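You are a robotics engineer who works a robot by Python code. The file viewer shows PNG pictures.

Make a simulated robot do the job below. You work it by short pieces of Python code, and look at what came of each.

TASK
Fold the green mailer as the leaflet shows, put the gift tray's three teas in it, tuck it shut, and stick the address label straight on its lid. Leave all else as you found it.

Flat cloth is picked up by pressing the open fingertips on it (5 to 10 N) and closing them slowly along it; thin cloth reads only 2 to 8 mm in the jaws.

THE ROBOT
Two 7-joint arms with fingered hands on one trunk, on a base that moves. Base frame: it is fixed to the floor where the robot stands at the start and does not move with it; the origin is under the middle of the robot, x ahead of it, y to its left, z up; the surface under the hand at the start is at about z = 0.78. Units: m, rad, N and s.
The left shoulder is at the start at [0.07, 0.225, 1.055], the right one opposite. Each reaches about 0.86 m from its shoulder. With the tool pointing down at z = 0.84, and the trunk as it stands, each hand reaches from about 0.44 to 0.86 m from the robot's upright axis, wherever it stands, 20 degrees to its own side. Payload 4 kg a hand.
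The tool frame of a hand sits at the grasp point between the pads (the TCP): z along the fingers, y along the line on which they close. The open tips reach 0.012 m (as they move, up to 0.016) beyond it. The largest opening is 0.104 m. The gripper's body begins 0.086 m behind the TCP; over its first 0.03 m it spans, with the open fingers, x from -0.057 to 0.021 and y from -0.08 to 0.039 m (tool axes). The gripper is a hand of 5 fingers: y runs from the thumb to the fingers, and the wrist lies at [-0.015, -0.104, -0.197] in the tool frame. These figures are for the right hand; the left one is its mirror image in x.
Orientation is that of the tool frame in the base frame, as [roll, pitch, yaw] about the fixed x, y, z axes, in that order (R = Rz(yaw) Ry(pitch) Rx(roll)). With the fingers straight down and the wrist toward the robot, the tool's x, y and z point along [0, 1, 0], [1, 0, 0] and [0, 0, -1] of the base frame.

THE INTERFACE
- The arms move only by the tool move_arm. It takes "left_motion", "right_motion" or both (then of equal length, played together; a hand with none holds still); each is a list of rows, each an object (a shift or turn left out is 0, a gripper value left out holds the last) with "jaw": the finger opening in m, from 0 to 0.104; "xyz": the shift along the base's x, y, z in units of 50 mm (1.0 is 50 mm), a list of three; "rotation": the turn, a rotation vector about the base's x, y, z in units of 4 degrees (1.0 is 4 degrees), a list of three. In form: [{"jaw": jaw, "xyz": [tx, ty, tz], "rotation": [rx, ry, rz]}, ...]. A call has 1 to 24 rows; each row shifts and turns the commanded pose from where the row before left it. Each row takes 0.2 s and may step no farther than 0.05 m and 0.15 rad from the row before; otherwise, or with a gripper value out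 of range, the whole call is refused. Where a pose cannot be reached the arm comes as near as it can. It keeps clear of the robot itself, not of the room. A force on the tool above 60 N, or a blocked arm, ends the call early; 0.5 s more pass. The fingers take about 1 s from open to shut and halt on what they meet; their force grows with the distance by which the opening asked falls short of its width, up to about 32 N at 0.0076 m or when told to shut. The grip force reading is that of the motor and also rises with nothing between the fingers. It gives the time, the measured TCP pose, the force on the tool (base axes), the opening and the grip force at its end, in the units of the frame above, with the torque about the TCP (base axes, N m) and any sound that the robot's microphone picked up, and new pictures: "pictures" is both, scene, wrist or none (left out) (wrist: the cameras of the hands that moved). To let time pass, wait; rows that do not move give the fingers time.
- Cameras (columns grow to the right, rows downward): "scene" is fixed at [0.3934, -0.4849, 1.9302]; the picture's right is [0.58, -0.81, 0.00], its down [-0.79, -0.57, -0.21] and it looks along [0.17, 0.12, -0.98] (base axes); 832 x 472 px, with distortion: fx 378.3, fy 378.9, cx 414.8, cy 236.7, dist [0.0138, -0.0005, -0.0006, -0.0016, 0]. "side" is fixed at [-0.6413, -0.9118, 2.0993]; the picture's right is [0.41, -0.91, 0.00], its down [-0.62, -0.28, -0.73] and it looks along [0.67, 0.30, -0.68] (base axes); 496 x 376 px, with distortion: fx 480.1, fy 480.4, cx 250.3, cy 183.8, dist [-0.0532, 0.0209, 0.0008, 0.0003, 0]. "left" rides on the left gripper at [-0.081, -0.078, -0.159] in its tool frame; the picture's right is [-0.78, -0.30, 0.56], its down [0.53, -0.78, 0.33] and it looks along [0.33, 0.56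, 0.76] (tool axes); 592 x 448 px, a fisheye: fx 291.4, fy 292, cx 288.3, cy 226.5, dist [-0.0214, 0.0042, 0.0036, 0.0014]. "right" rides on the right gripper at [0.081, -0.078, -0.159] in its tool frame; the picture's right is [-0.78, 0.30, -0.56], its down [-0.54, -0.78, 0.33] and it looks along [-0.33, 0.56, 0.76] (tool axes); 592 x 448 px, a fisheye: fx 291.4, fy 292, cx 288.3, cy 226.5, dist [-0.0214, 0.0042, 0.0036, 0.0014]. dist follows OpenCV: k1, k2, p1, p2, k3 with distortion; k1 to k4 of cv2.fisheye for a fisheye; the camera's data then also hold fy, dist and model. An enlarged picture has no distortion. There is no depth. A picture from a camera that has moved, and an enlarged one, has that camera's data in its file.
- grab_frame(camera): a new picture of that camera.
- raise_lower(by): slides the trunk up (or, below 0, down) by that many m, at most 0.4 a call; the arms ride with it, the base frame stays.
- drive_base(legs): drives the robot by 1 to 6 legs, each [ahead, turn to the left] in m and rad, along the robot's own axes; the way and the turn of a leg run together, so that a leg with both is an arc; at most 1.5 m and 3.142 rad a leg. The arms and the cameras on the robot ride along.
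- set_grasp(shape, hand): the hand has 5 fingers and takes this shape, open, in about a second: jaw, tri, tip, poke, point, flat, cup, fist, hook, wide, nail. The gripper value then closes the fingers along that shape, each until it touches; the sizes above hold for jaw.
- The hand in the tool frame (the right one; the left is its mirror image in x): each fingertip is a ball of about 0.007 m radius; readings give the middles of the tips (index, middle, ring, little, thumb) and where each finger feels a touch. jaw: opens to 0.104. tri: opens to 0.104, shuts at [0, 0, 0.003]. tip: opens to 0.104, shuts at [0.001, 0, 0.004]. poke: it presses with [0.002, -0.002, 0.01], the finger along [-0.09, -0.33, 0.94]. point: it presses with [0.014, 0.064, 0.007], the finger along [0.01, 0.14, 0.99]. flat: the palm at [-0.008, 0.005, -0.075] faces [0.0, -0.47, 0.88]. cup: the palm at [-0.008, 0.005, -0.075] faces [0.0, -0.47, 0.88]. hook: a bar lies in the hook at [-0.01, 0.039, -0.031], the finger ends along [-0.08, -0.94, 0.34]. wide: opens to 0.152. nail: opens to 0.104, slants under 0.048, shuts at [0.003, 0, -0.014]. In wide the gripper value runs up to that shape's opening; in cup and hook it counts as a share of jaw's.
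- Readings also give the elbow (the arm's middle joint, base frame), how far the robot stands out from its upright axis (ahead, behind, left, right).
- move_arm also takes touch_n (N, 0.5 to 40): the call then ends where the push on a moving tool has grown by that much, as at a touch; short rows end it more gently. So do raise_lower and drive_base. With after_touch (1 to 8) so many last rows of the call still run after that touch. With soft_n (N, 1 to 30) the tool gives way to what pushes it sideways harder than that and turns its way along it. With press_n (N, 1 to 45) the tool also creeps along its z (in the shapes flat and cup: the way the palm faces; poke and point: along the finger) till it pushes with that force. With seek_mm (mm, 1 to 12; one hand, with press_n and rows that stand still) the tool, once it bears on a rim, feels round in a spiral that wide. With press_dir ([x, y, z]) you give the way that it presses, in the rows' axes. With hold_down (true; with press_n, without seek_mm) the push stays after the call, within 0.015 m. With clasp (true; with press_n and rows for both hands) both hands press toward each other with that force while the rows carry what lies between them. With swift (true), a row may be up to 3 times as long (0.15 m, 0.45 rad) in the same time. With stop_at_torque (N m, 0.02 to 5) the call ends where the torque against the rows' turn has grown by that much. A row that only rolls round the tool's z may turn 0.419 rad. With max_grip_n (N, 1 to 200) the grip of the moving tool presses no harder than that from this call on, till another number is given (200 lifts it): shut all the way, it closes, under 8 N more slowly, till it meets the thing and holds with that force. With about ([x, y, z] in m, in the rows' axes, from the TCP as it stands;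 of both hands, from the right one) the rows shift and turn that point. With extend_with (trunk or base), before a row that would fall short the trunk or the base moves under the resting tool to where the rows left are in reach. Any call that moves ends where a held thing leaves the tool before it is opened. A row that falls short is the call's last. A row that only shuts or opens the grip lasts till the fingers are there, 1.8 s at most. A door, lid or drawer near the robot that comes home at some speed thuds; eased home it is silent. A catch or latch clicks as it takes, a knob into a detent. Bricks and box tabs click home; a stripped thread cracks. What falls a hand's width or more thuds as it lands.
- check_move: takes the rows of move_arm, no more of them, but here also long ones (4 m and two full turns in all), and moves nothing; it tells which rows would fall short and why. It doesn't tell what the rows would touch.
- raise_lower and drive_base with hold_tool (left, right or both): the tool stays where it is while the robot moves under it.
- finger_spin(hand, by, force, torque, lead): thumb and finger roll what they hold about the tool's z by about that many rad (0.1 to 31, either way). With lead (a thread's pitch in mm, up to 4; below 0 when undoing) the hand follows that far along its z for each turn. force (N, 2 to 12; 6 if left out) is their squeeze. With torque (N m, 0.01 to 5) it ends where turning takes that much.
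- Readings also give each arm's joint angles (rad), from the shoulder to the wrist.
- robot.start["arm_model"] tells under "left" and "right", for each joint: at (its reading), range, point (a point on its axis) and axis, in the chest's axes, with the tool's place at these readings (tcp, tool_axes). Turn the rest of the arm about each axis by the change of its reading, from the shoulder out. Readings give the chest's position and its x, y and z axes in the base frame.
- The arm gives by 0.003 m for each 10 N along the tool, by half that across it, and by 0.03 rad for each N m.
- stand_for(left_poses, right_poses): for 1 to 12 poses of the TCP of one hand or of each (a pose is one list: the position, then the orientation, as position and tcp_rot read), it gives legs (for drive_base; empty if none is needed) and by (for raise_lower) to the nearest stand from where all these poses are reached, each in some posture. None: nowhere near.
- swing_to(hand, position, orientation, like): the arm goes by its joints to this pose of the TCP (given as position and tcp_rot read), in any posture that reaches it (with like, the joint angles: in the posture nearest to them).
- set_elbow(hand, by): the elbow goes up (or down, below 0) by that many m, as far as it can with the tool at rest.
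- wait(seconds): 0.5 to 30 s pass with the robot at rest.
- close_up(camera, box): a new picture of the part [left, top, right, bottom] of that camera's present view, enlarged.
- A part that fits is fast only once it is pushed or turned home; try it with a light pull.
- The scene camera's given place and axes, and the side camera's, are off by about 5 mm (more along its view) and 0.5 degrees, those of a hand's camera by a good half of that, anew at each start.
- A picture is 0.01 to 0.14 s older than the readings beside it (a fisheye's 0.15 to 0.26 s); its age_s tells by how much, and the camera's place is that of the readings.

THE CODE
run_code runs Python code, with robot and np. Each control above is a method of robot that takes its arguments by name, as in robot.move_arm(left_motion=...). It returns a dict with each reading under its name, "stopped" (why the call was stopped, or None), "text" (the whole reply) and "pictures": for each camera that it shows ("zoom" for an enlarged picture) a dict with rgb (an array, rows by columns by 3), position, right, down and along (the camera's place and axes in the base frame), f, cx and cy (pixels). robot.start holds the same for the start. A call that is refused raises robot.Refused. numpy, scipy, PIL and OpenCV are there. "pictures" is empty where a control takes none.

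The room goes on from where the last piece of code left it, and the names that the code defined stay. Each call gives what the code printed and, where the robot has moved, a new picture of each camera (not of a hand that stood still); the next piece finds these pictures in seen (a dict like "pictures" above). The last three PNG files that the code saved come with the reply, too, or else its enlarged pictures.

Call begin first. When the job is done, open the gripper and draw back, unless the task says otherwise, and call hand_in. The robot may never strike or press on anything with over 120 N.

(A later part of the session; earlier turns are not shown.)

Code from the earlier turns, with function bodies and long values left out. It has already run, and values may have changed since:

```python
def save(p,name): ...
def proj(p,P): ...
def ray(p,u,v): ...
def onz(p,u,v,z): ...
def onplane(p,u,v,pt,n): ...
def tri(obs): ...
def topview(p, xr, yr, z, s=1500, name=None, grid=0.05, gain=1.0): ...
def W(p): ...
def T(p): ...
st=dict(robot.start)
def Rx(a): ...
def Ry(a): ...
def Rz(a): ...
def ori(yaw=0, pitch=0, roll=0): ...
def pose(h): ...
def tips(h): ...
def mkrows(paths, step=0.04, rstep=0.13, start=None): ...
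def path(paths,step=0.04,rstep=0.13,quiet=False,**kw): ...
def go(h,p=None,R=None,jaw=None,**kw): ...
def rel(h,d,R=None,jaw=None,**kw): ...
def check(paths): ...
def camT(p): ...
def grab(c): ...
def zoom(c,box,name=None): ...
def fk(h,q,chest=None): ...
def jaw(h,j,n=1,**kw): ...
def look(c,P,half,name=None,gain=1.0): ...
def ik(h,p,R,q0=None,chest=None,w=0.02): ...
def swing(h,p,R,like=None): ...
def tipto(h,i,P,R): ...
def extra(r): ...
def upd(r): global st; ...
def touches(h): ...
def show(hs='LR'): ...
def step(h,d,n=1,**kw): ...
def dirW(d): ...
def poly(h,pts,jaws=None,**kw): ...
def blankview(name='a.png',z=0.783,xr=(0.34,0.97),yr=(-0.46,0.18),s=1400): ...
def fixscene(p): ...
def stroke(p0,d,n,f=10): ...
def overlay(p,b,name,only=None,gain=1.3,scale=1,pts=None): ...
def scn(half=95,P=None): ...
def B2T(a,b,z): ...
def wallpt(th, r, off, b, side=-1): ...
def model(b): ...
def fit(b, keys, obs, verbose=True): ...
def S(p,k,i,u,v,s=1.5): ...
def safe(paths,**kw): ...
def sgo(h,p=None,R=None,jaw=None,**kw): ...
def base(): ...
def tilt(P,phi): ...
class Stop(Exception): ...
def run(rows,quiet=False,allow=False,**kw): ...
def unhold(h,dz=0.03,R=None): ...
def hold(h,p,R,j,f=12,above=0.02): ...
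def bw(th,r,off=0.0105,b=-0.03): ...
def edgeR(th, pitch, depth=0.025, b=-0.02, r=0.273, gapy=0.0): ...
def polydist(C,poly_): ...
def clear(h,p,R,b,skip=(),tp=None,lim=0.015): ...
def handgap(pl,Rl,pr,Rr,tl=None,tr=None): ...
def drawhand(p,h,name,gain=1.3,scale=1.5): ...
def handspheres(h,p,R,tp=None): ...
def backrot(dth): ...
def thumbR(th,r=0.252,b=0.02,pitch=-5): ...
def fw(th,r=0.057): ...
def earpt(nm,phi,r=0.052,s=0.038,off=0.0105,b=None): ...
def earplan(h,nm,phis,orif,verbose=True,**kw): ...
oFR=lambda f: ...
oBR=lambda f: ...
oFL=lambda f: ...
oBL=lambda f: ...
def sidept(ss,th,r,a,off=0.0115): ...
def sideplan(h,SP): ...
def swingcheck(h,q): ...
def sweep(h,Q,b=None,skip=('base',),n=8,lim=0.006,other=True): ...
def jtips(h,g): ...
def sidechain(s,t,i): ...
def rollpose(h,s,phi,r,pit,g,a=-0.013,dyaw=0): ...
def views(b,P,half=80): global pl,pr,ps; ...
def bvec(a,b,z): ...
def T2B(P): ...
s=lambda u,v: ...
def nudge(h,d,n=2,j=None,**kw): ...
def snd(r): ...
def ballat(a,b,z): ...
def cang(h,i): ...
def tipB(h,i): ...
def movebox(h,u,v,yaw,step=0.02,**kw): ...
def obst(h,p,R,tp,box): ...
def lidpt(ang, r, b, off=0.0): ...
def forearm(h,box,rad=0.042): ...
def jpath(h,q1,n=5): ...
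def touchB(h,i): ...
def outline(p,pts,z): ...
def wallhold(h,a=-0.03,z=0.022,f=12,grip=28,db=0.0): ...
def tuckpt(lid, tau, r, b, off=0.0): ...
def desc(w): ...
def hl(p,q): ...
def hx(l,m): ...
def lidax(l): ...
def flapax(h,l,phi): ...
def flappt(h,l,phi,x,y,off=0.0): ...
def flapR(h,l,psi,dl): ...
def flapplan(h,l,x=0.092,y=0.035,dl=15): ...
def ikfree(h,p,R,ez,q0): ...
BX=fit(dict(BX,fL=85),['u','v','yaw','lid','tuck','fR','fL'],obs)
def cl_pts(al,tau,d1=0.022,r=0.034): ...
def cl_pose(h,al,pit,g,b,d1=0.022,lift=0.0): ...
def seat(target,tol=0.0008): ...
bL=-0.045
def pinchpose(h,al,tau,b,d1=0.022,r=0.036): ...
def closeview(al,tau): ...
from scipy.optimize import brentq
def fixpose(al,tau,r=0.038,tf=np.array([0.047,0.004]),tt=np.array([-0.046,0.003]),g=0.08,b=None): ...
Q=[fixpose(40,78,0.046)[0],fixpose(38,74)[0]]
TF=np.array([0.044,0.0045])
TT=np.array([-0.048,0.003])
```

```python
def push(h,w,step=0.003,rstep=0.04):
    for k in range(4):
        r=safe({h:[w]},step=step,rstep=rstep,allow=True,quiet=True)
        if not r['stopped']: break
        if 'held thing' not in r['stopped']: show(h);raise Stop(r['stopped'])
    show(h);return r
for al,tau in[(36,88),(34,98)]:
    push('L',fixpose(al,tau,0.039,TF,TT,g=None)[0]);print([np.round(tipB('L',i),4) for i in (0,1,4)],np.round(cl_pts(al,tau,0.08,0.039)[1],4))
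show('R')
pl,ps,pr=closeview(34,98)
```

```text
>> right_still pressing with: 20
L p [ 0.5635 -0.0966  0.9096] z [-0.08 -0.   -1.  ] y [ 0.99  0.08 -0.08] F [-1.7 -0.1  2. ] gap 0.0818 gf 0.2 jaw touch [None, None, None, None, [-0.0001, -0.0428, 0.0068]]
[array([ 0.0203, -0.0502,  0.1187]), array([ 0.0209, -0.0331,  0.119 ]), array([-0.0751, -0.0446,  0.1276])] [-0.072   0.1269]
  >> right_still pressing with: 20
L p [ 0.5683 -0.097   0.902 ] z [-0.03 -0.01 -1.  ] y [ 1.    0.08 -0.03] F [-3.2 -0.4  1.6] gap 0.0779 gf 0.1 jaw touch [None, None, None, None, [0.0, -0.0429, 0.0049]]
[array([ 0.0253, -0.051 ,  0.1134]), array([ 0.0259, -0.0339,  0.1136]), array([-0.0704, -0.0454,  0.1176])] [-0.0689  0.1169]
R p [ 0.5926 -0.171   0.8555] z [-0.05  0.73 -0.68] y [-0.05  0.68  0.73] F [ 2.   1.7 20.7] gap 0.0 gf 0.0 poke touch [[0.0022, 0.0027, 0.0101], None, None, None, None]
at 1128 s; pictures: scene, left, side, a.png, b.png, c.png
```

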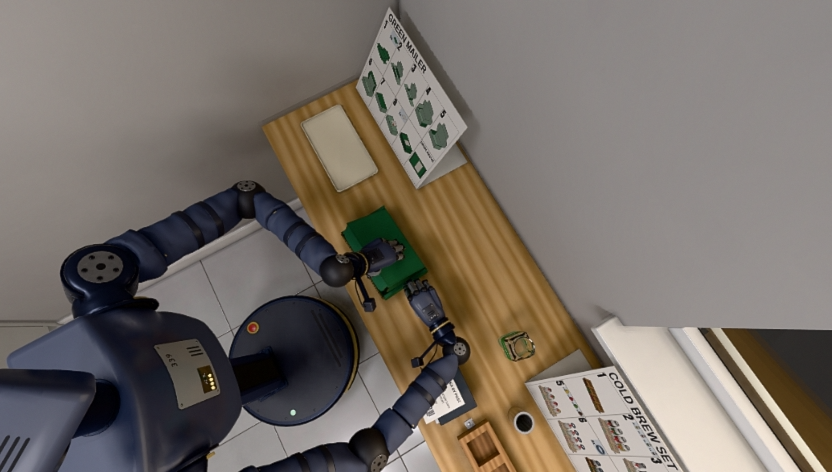

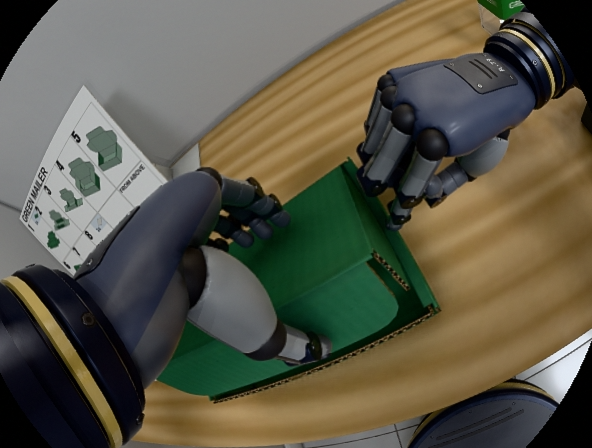

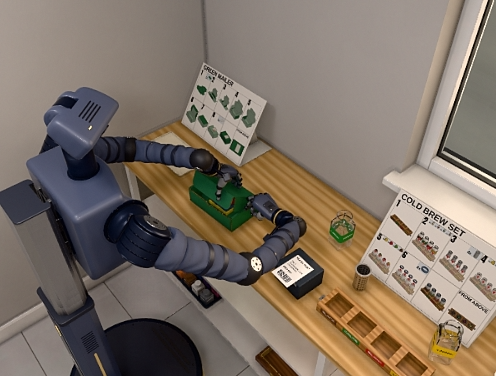

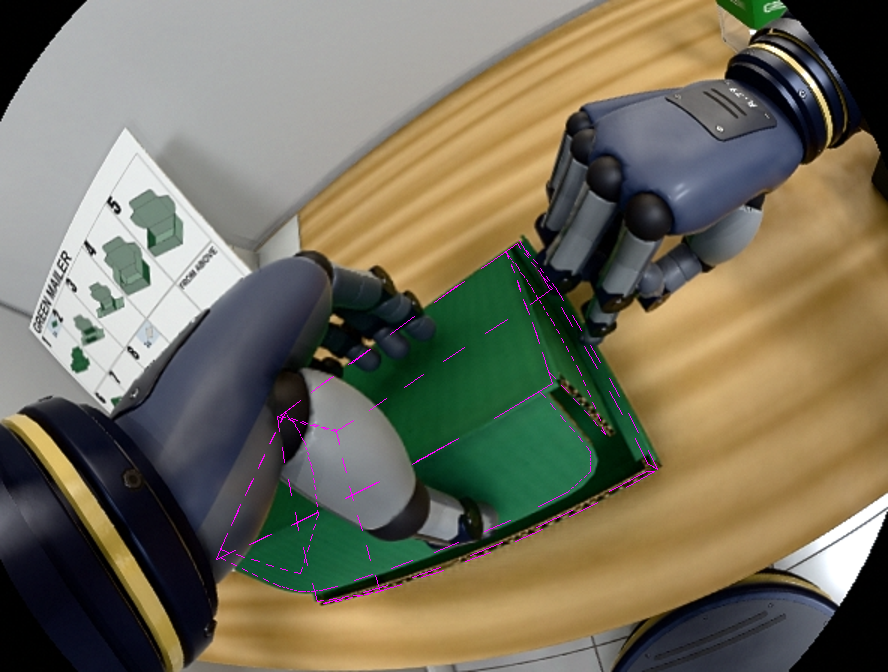

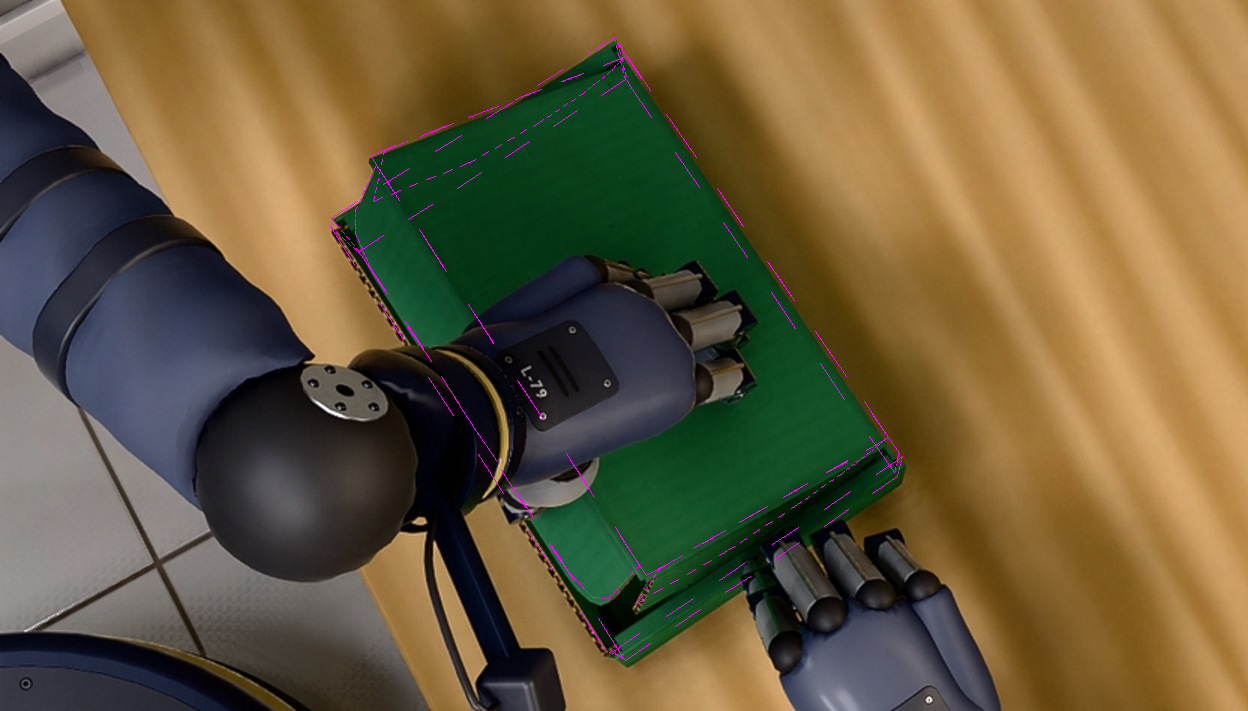

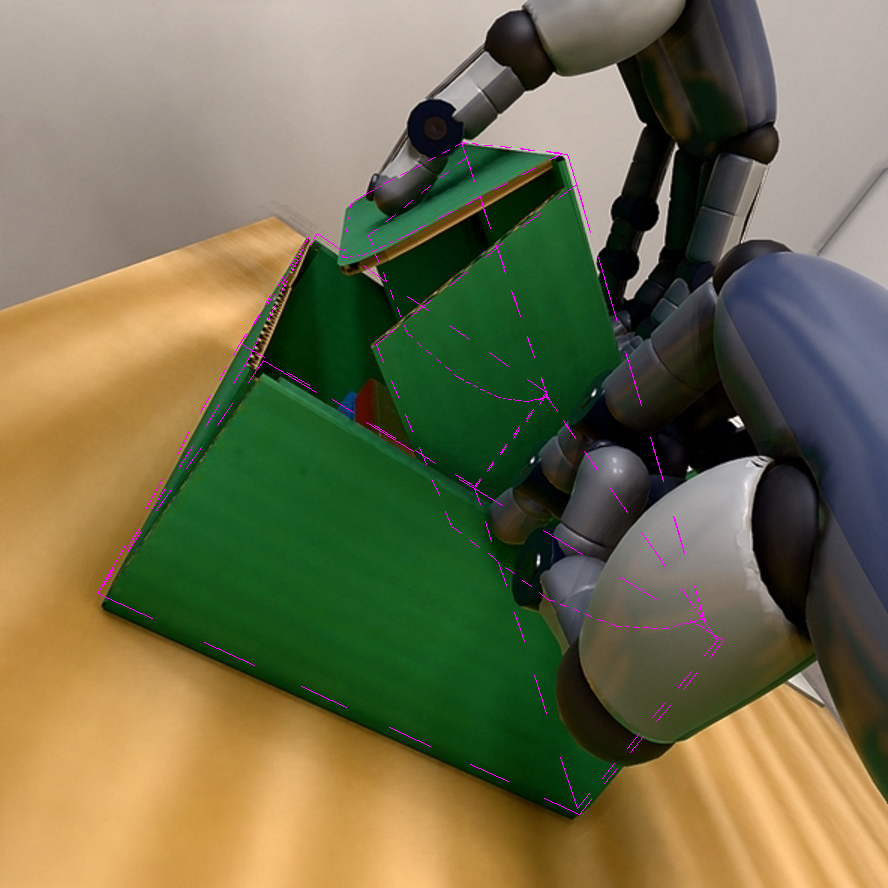

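```python
for al,tau in[(33,107),(29,107),(26,107)]:
    push('L',fixpose(al,tau,0.039,TF,TT,g=None)[0]);print([np.round(tipB('L',i),4) for i in (0,1,4)],np.round(cl_pts(al,tau,0.08,0.039)[1],4))
show('R')
pl,ps,pr=closeview(26,106)
```

```text
>> right_still pressing with: 20
L p [ 0.5725 -0.0954  0.8965] z [-0.01  0.   -1.  ] y [ 1.    0.08 -0.01] F [-4.4 -0.3  1.7] gap 0.0791 gf 0.0 jaw touch [None, None, None, None, [0.0, -0.0426, 0.0048]]
[array([ 0.0297, -0.0497,  0.1084]), array([ 0.0303, -0.0326,  0.1087]), array([-0.0661, -0.0441,  0.1115])] [-0.0645  0.111 ]
  >> right_still pressing with: 20
L p [ 0.5701 -0.0994  0.889 ] z [ 0.07  0.   -1.  ] y [0.99 0.09 0.07] F [-4.3 -0.2  2.1] gap 0.0803 gf 0.1 jaw touch [None, None, None, None, [0.0006, -0.0427, 0.0038]]
[array([ 0.0273, -0.0531,  0.1048]), array([ 0.0278, -0.036 ,  0.1051]), array([-0.067 , -0.0466,  0.0996])] [-0.0672  0.1011]
  >> right_still pressing with: 20
L p [ 0.5687 -0.0964  0.8855] z [ 0.12  0.01 -0.99] y [0.99 0.08 0.12] F [-3.3  0.   2.6] gap 0.0815 gf 0.0 jaw touch [None, None, None, None, [-0.0018, -0.042, 0.005]]
[array([ 0.0261, -0.0504,  0.1036]), array([ 0.0267, -0.0333,  0.104 ]), array([-0.0678, -0.0448,  0.0938])] [-0.0688  0.0936]
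R p [ 0.5916 -0.1727  0.8543] z [-0.05  0.73 -0.68] y [-0.06  0.68  0.73] F [ 1.2  0.7 19.7] gap 0.0 gf 0.1 poke touch [[0.0009, 0.0037, 0.0105], None, None, None, None]
at 1131 s; pictures: scene, left, side, a.png, b.png, c.png
```

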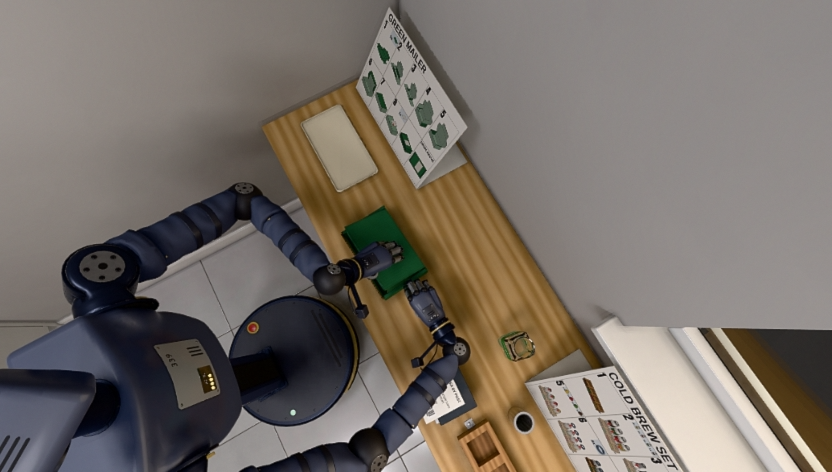

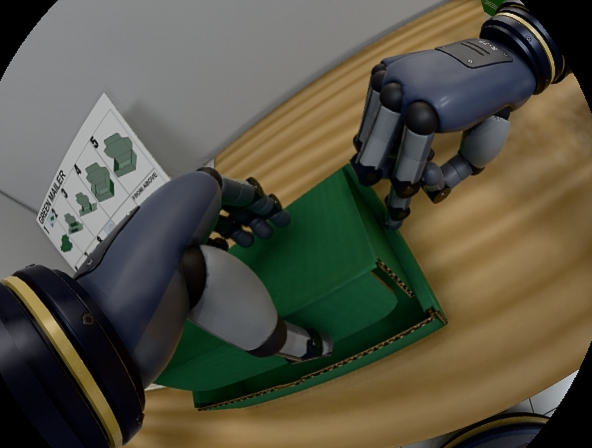

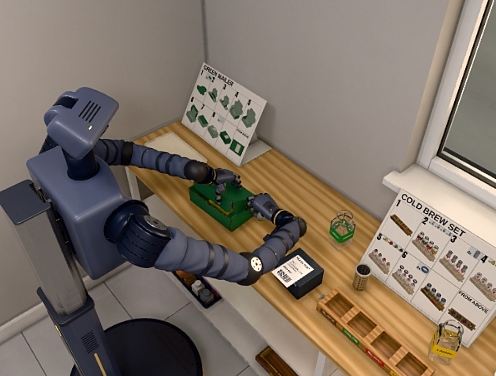

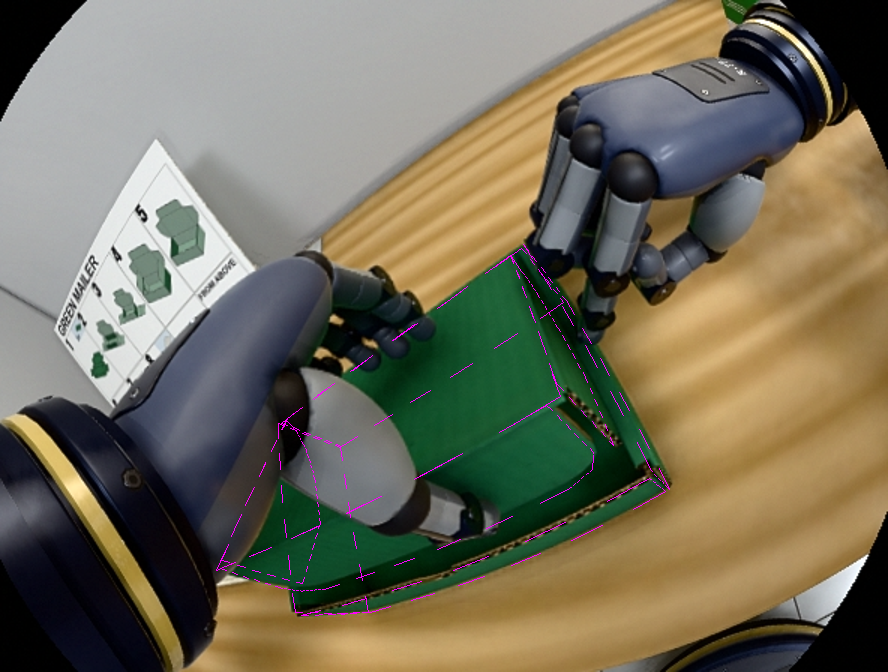

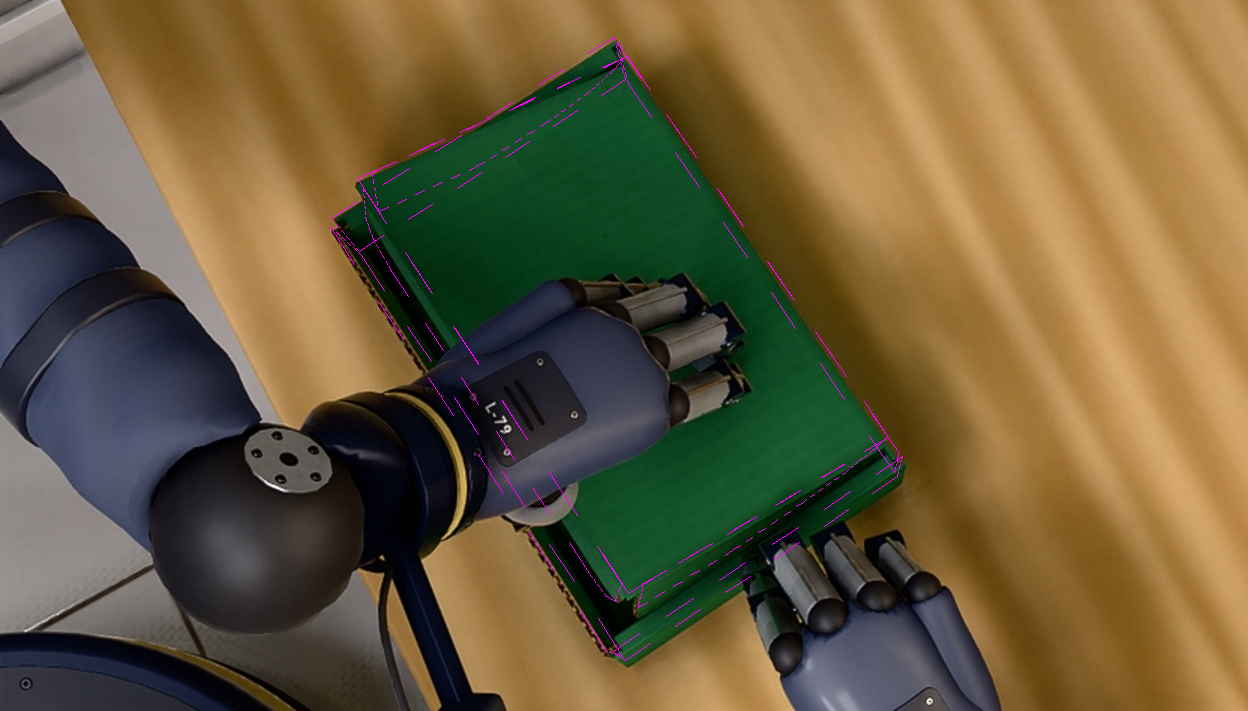

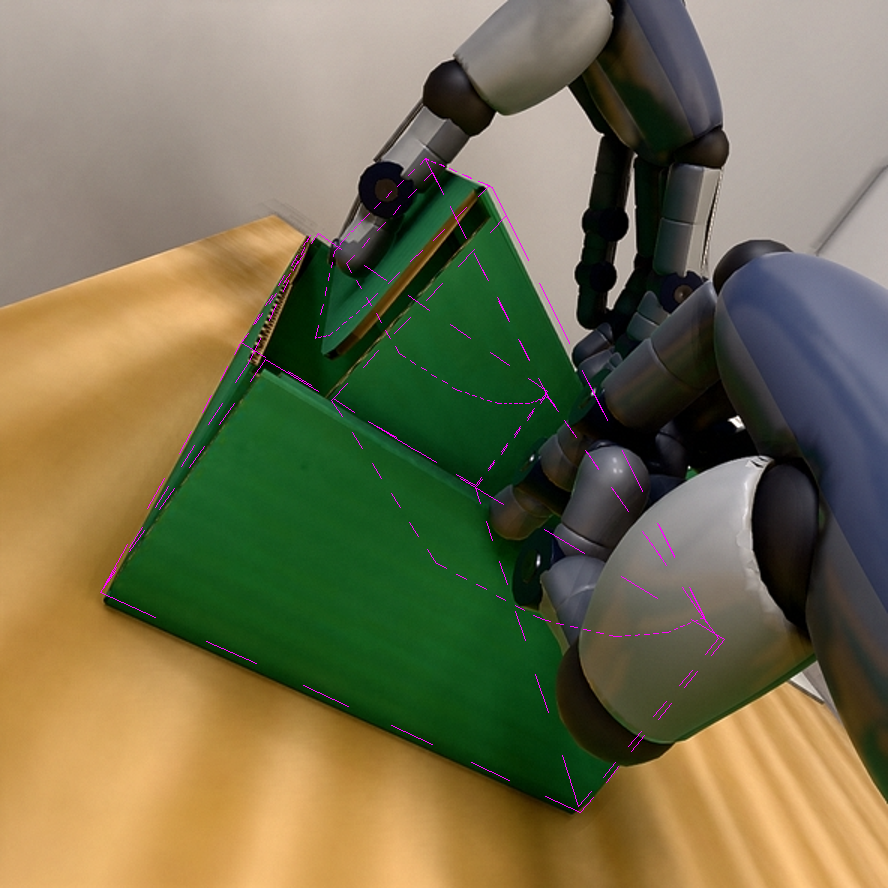

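```python
for al,tau in[(22.5,105),(19.5,103)]:
    push('L',fixpose(al,tau,0.039,np.array([0.046,0.003]),TT,g=None)[0]);print([np.round(tipB('L',i),4) for i in (0,1,4)],np.round(cl_pts(al,tau,0.08,0.039)[1],4))
show('R')
pl,ps,pr=closeview(19.5,104)
```

```text
>> right_still pressing with: 20
L p [ 0.5652 -0.0974  0.8785] z [ 0.14  0.01 -0.99] y [0.99 0.08 0.15] F [-2.  -1.4  2.5] gap 0.0809 gf 0.0 jaw touch [None, None, None, None, [-0.0006, -0.0413, 0.0047]]
[array([ 0.0225, -0.0512,  0.0979]), array([ 0.0231, -0.0341,  0.0983]), array([-0.0702, -0.0455,  0.086 ])] [-0.0714  0.0852]
  >> right_still pressing with: 20
L p [ 0.5627 -0.0964  0.8723] z [ 0.2   0.01 -0.98] y [0.98 0.08 0.2 ] F [-2.  -0.5  1.7] gap 0.0779 gf 0.0 jaw touch [None, None, None, None, [0.0003, -0.0404, 0.0038]]
[array([ 0.0199, -0.0499,  0.0942]), array([ 0.0204, -0.0328,  0.0946]), array([-0.0721, -0.0444,  0.0774])] [-0.0735  0.0779]
R p [ 0.592  -0.1712  0.8571] z [-0.05  0.73 -0.68] y [-0.06  0.68  0.73] F [ 1.   0.8 19.4] gap 0.0 gf 0.0 poke touch [[0.001, 0.0029, 0.0106], None, None, None, None]
at 1133 s; pictures: scene, left, side, a.png, b.png, c.png
```

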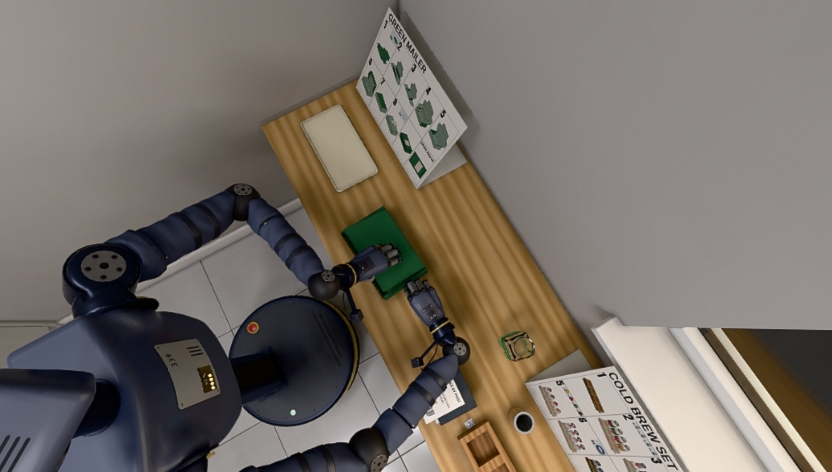

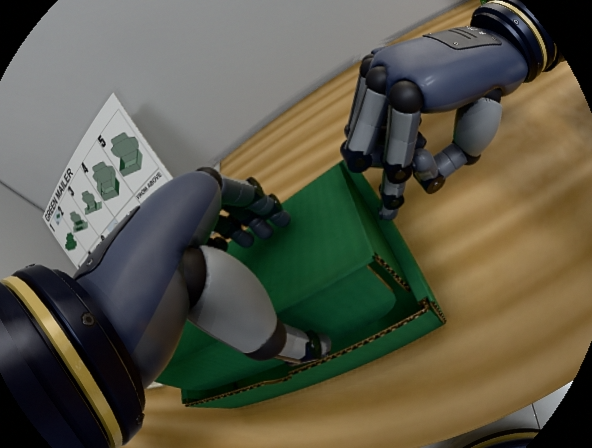

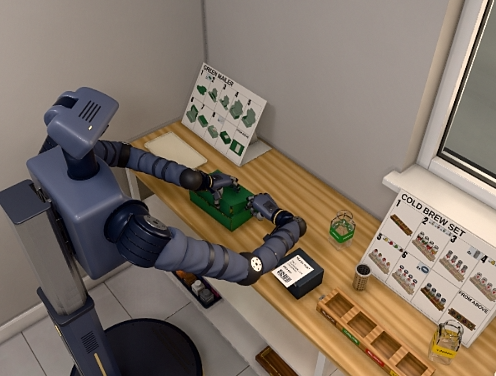

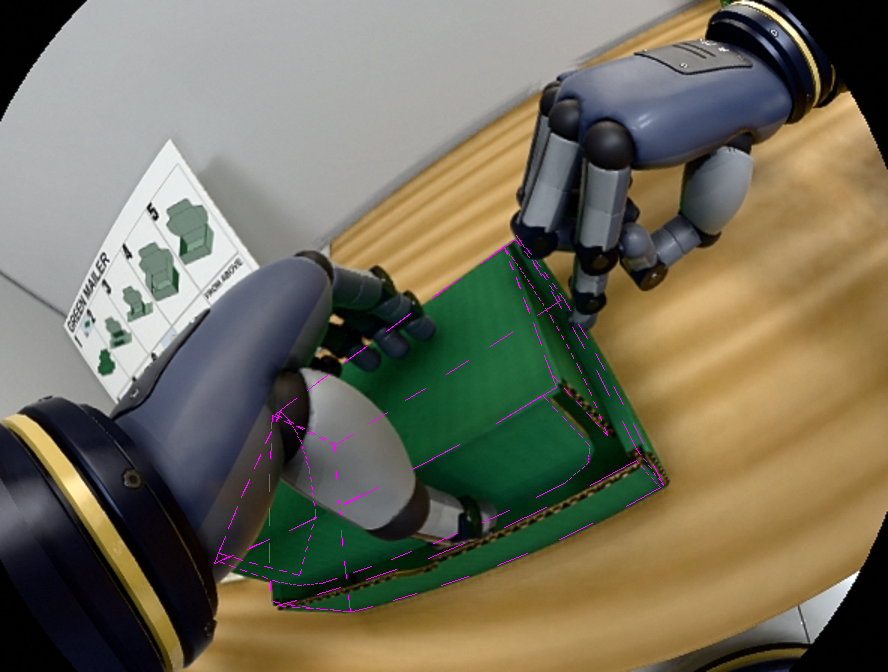

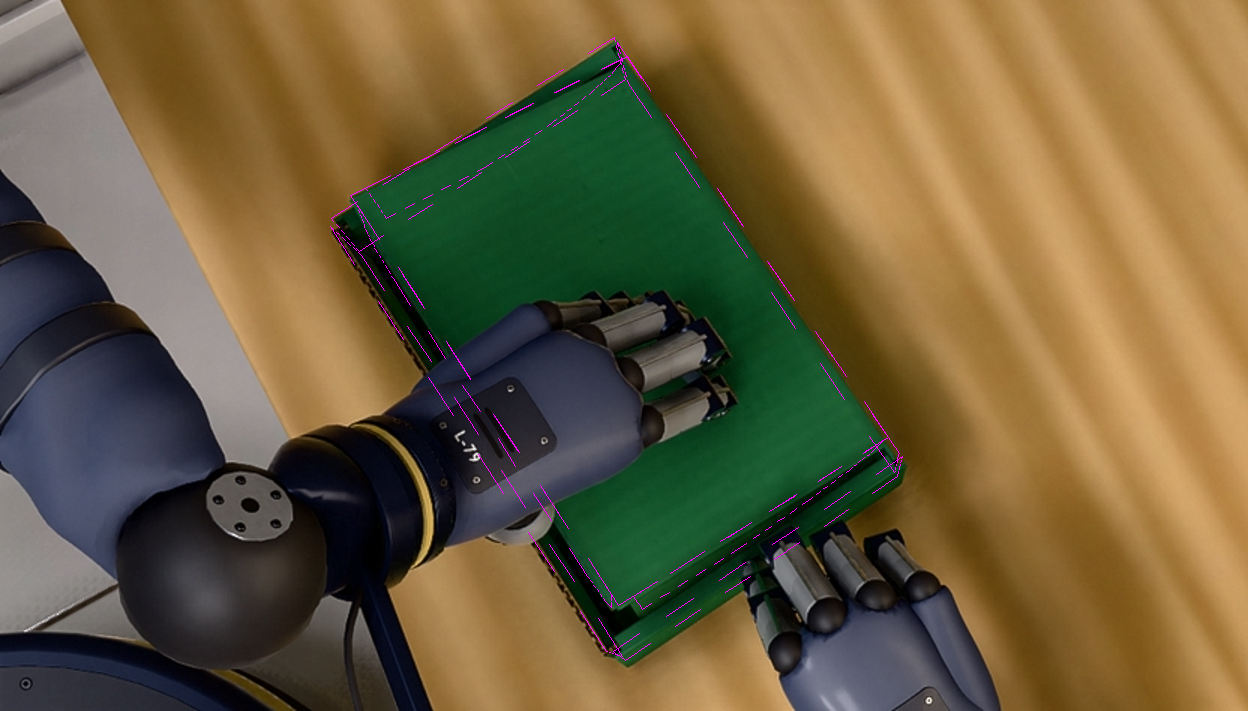

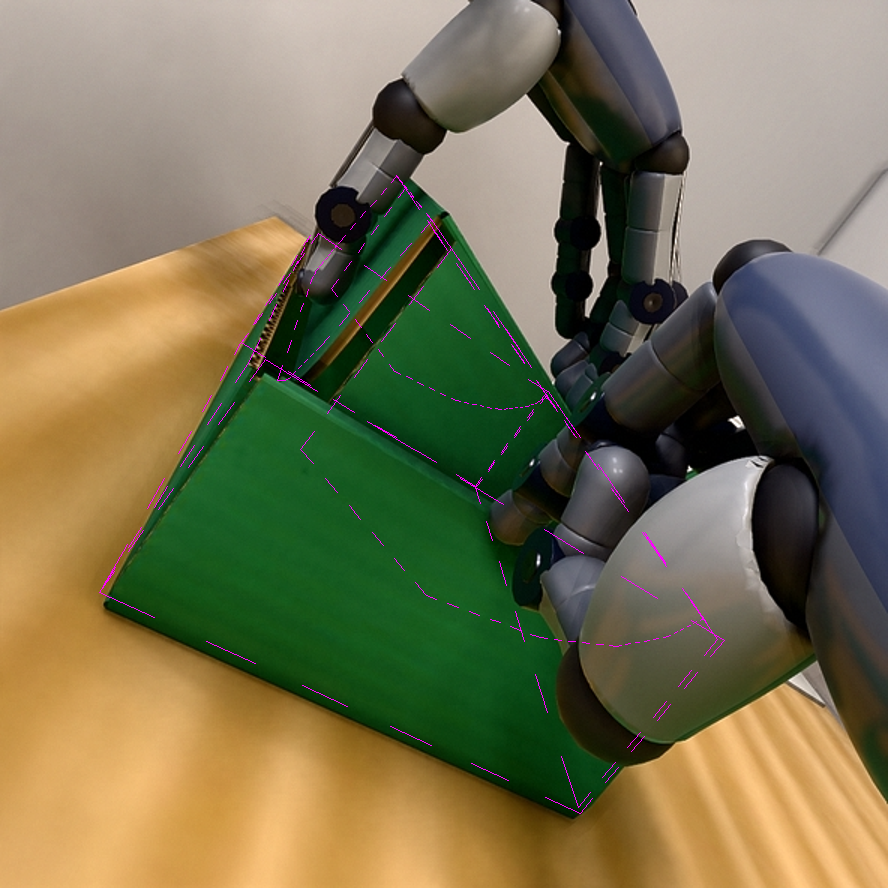

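```python
def lidpose(al,rad,pit,b=None,dz=-0.003,tf=np.array([0.046,0.004])):
    a=np.radians(al);R=ori(BX['yaw'],pit)
    P=np.array([0.0755-rad*np.cos(a)+0.0085*np.sin(a),0.0675+rad*np.sin(a)+0.0085*np.cos(a)+dz])
    return (B2T(P[0],bL if b is None else b,0.783+P[1])-R@np.array([0,tf[0],tf[1]]),R,None)
for al,rad,pit in[(18,0.061,8.5),(17,0.074,7)]:
    push('L',lidpose(al,rad,pit));print([np.round(tipB('L',i),4) for i in (0,1,4)])
pl,ps,pr=closeview(17,102)
```

```text
>> right_still pressing with: 20
L p [ 0.5641 -0.097   0.874 ] z [ 0.16  0.01 -0.99] y [0.98 0.08 0.16] F [-1.7  1.1  1.7] gap 0.0818 gf 0.0 jaw touch [[-0.0058, 0.0438, 0.0081], [0.012, 0.0482, 0.011], None, None, [0.0009, -0.0436, 0.0045]]
[array([ 0.0214, -0.0505,  0.0943]), array([ 0.0224, -0.0328,  0.0949]), array([-0.0724, -0.0436,  0.0803])]
  >> right_still pressing with: 20
L p [ 0.5526 -0.0995  0.8738] z [ 0.12  0.01 -0.99] y [0.99 0.08 0.12] F [2.5 0.5 2.6] gap 0.0779 gf 0.1 jaw touch [[-0.0061, 0.0435, 0.0097], [0.0096, 0.0475, 0.0127], None, None, None]
[array([ 0.0093, -0.052 ,  0.092 ]), array([ 0.01  , -0.0352,  0.0925]), array([-0.0812, -0.0479,  0.0817])]
at 1135 s; pictures: scene, left, side, a.png, b.png, c.png
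```

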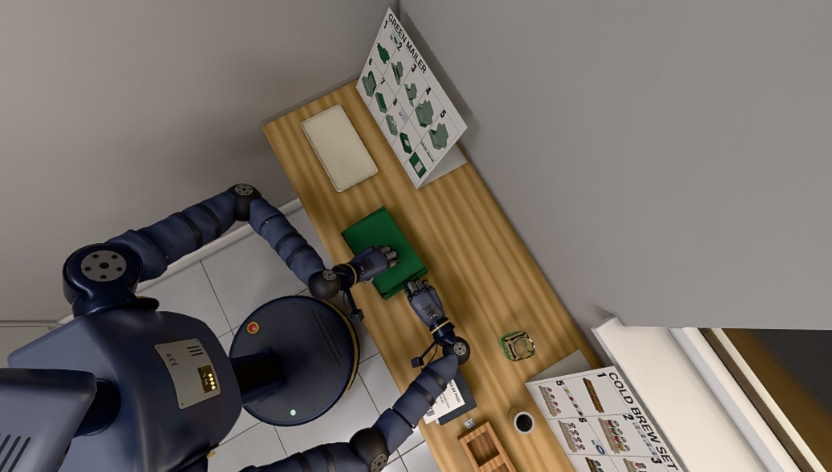

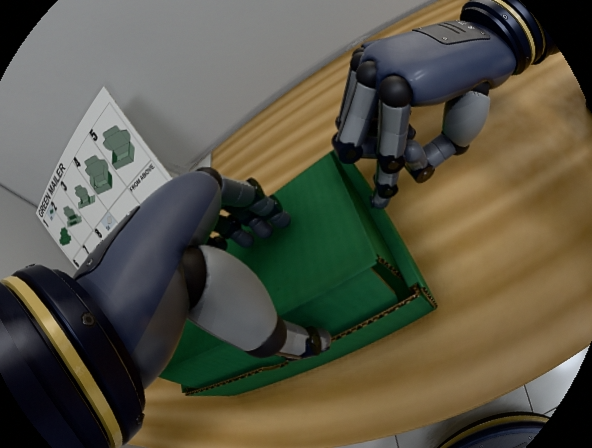

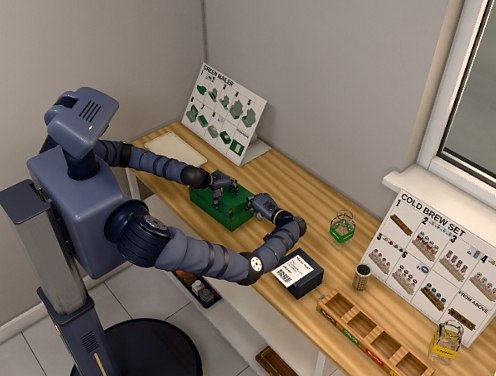

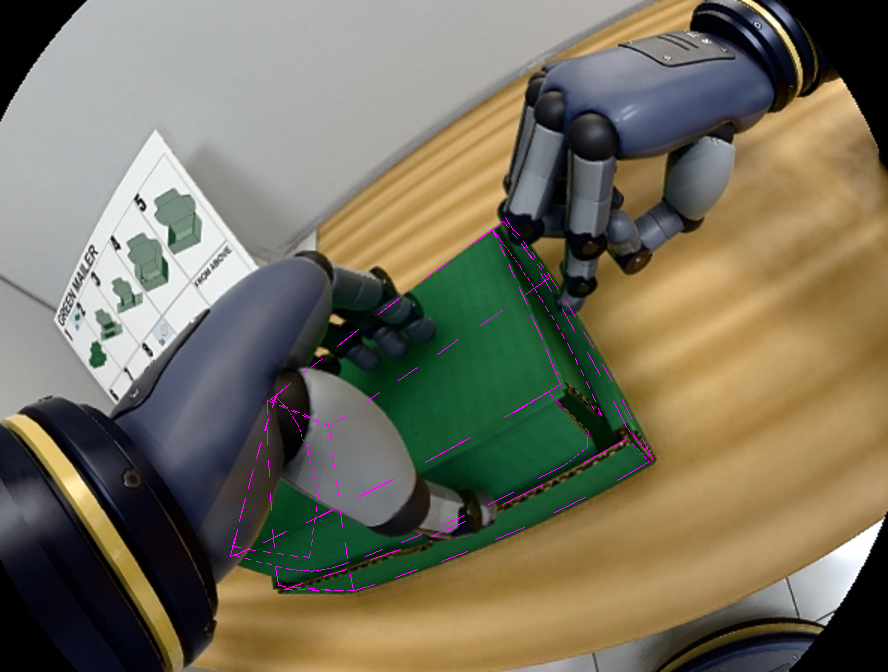

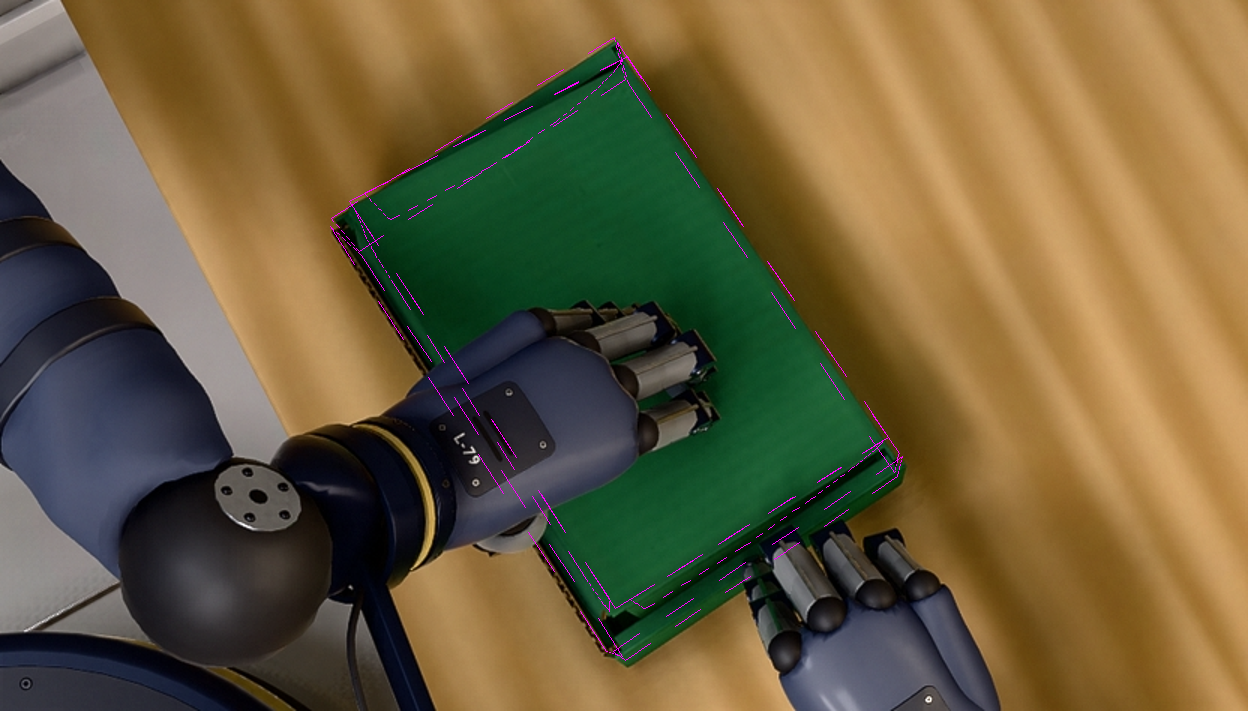

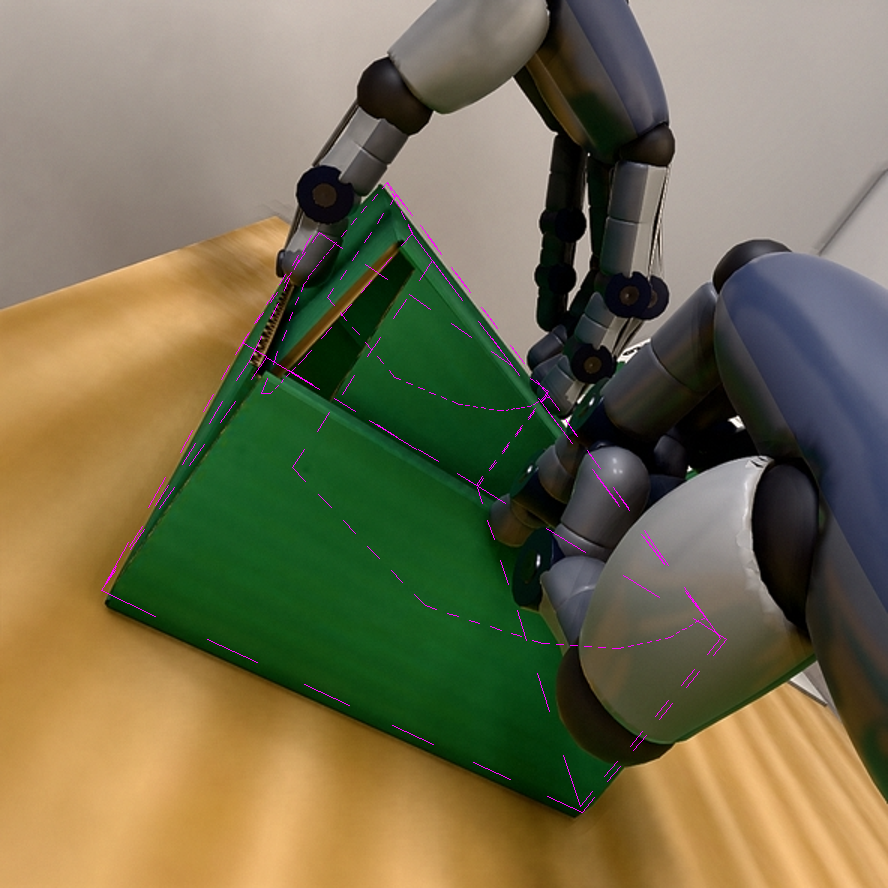

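```python
for al,rad,pit in[(12,0.09,4),(7,0.105,2),(3,0.112,2)]:
    r=push('L',lidpose(al,rad,pit));snd(r);print([np.round(tipB('L',i),4) for i in (0,1,4)])
pl,ps,pr=closeview(2,92)
```

```text
>> right_still pressing with: 20
L p [ 0.531  -0.0987  0.8746] z [ 0.07  0.01 -1.  ] y [0.99 0.08 0.07] F [1.3 0.3 2.7] gap 0.0801 gf 0.0 jaw touch [None, [0.0099, 0.0471, 0.0119], None, None, None]
[array([-0.0116, -0.05  ,  0.0912]), array([-0.0125, -0.0324,  0.0911]), array([-0.1063, -0.0433,  0.0854])]
  >> right_still pressing with: 20
L p [ 0.5143 -0.1021  0.871 ] z [ 0.03  0.   -1.  ] y [1.   0.08 0.03] F [0.9 0.1 1. ] gap 0.0803 gf 0.2 jaw touch [None, [0.0068, 0.0464, 0.0122], None, None, None]
[array([-0.0286, -0.0522,  0.0858]), array([-0.0293, -0.0346,  0.0858]), array([-0.1233, -0.045 ,  0.0836])]
  >> right_still pressing with: 20
L p [ 0.5087 -0.1026  0.8628] z [ 0.03  0.01 -1.  ] y [1.   0.08 0.03] F [-0.1 -0.3  2.2] gap 0.0811 gf 0.0 jaw touch [None, [0.0089, 0.0492, 0.0122], None, None, None]
[array([-0.0342, -0.0523,  0.0776]), array([-0.0326, -0.0354,  0.0776]), array([-0.1289, -0.0451,  0.0753])]
at 1140 s; pictures: scene, left, side, a.png, b.png, c.png
```

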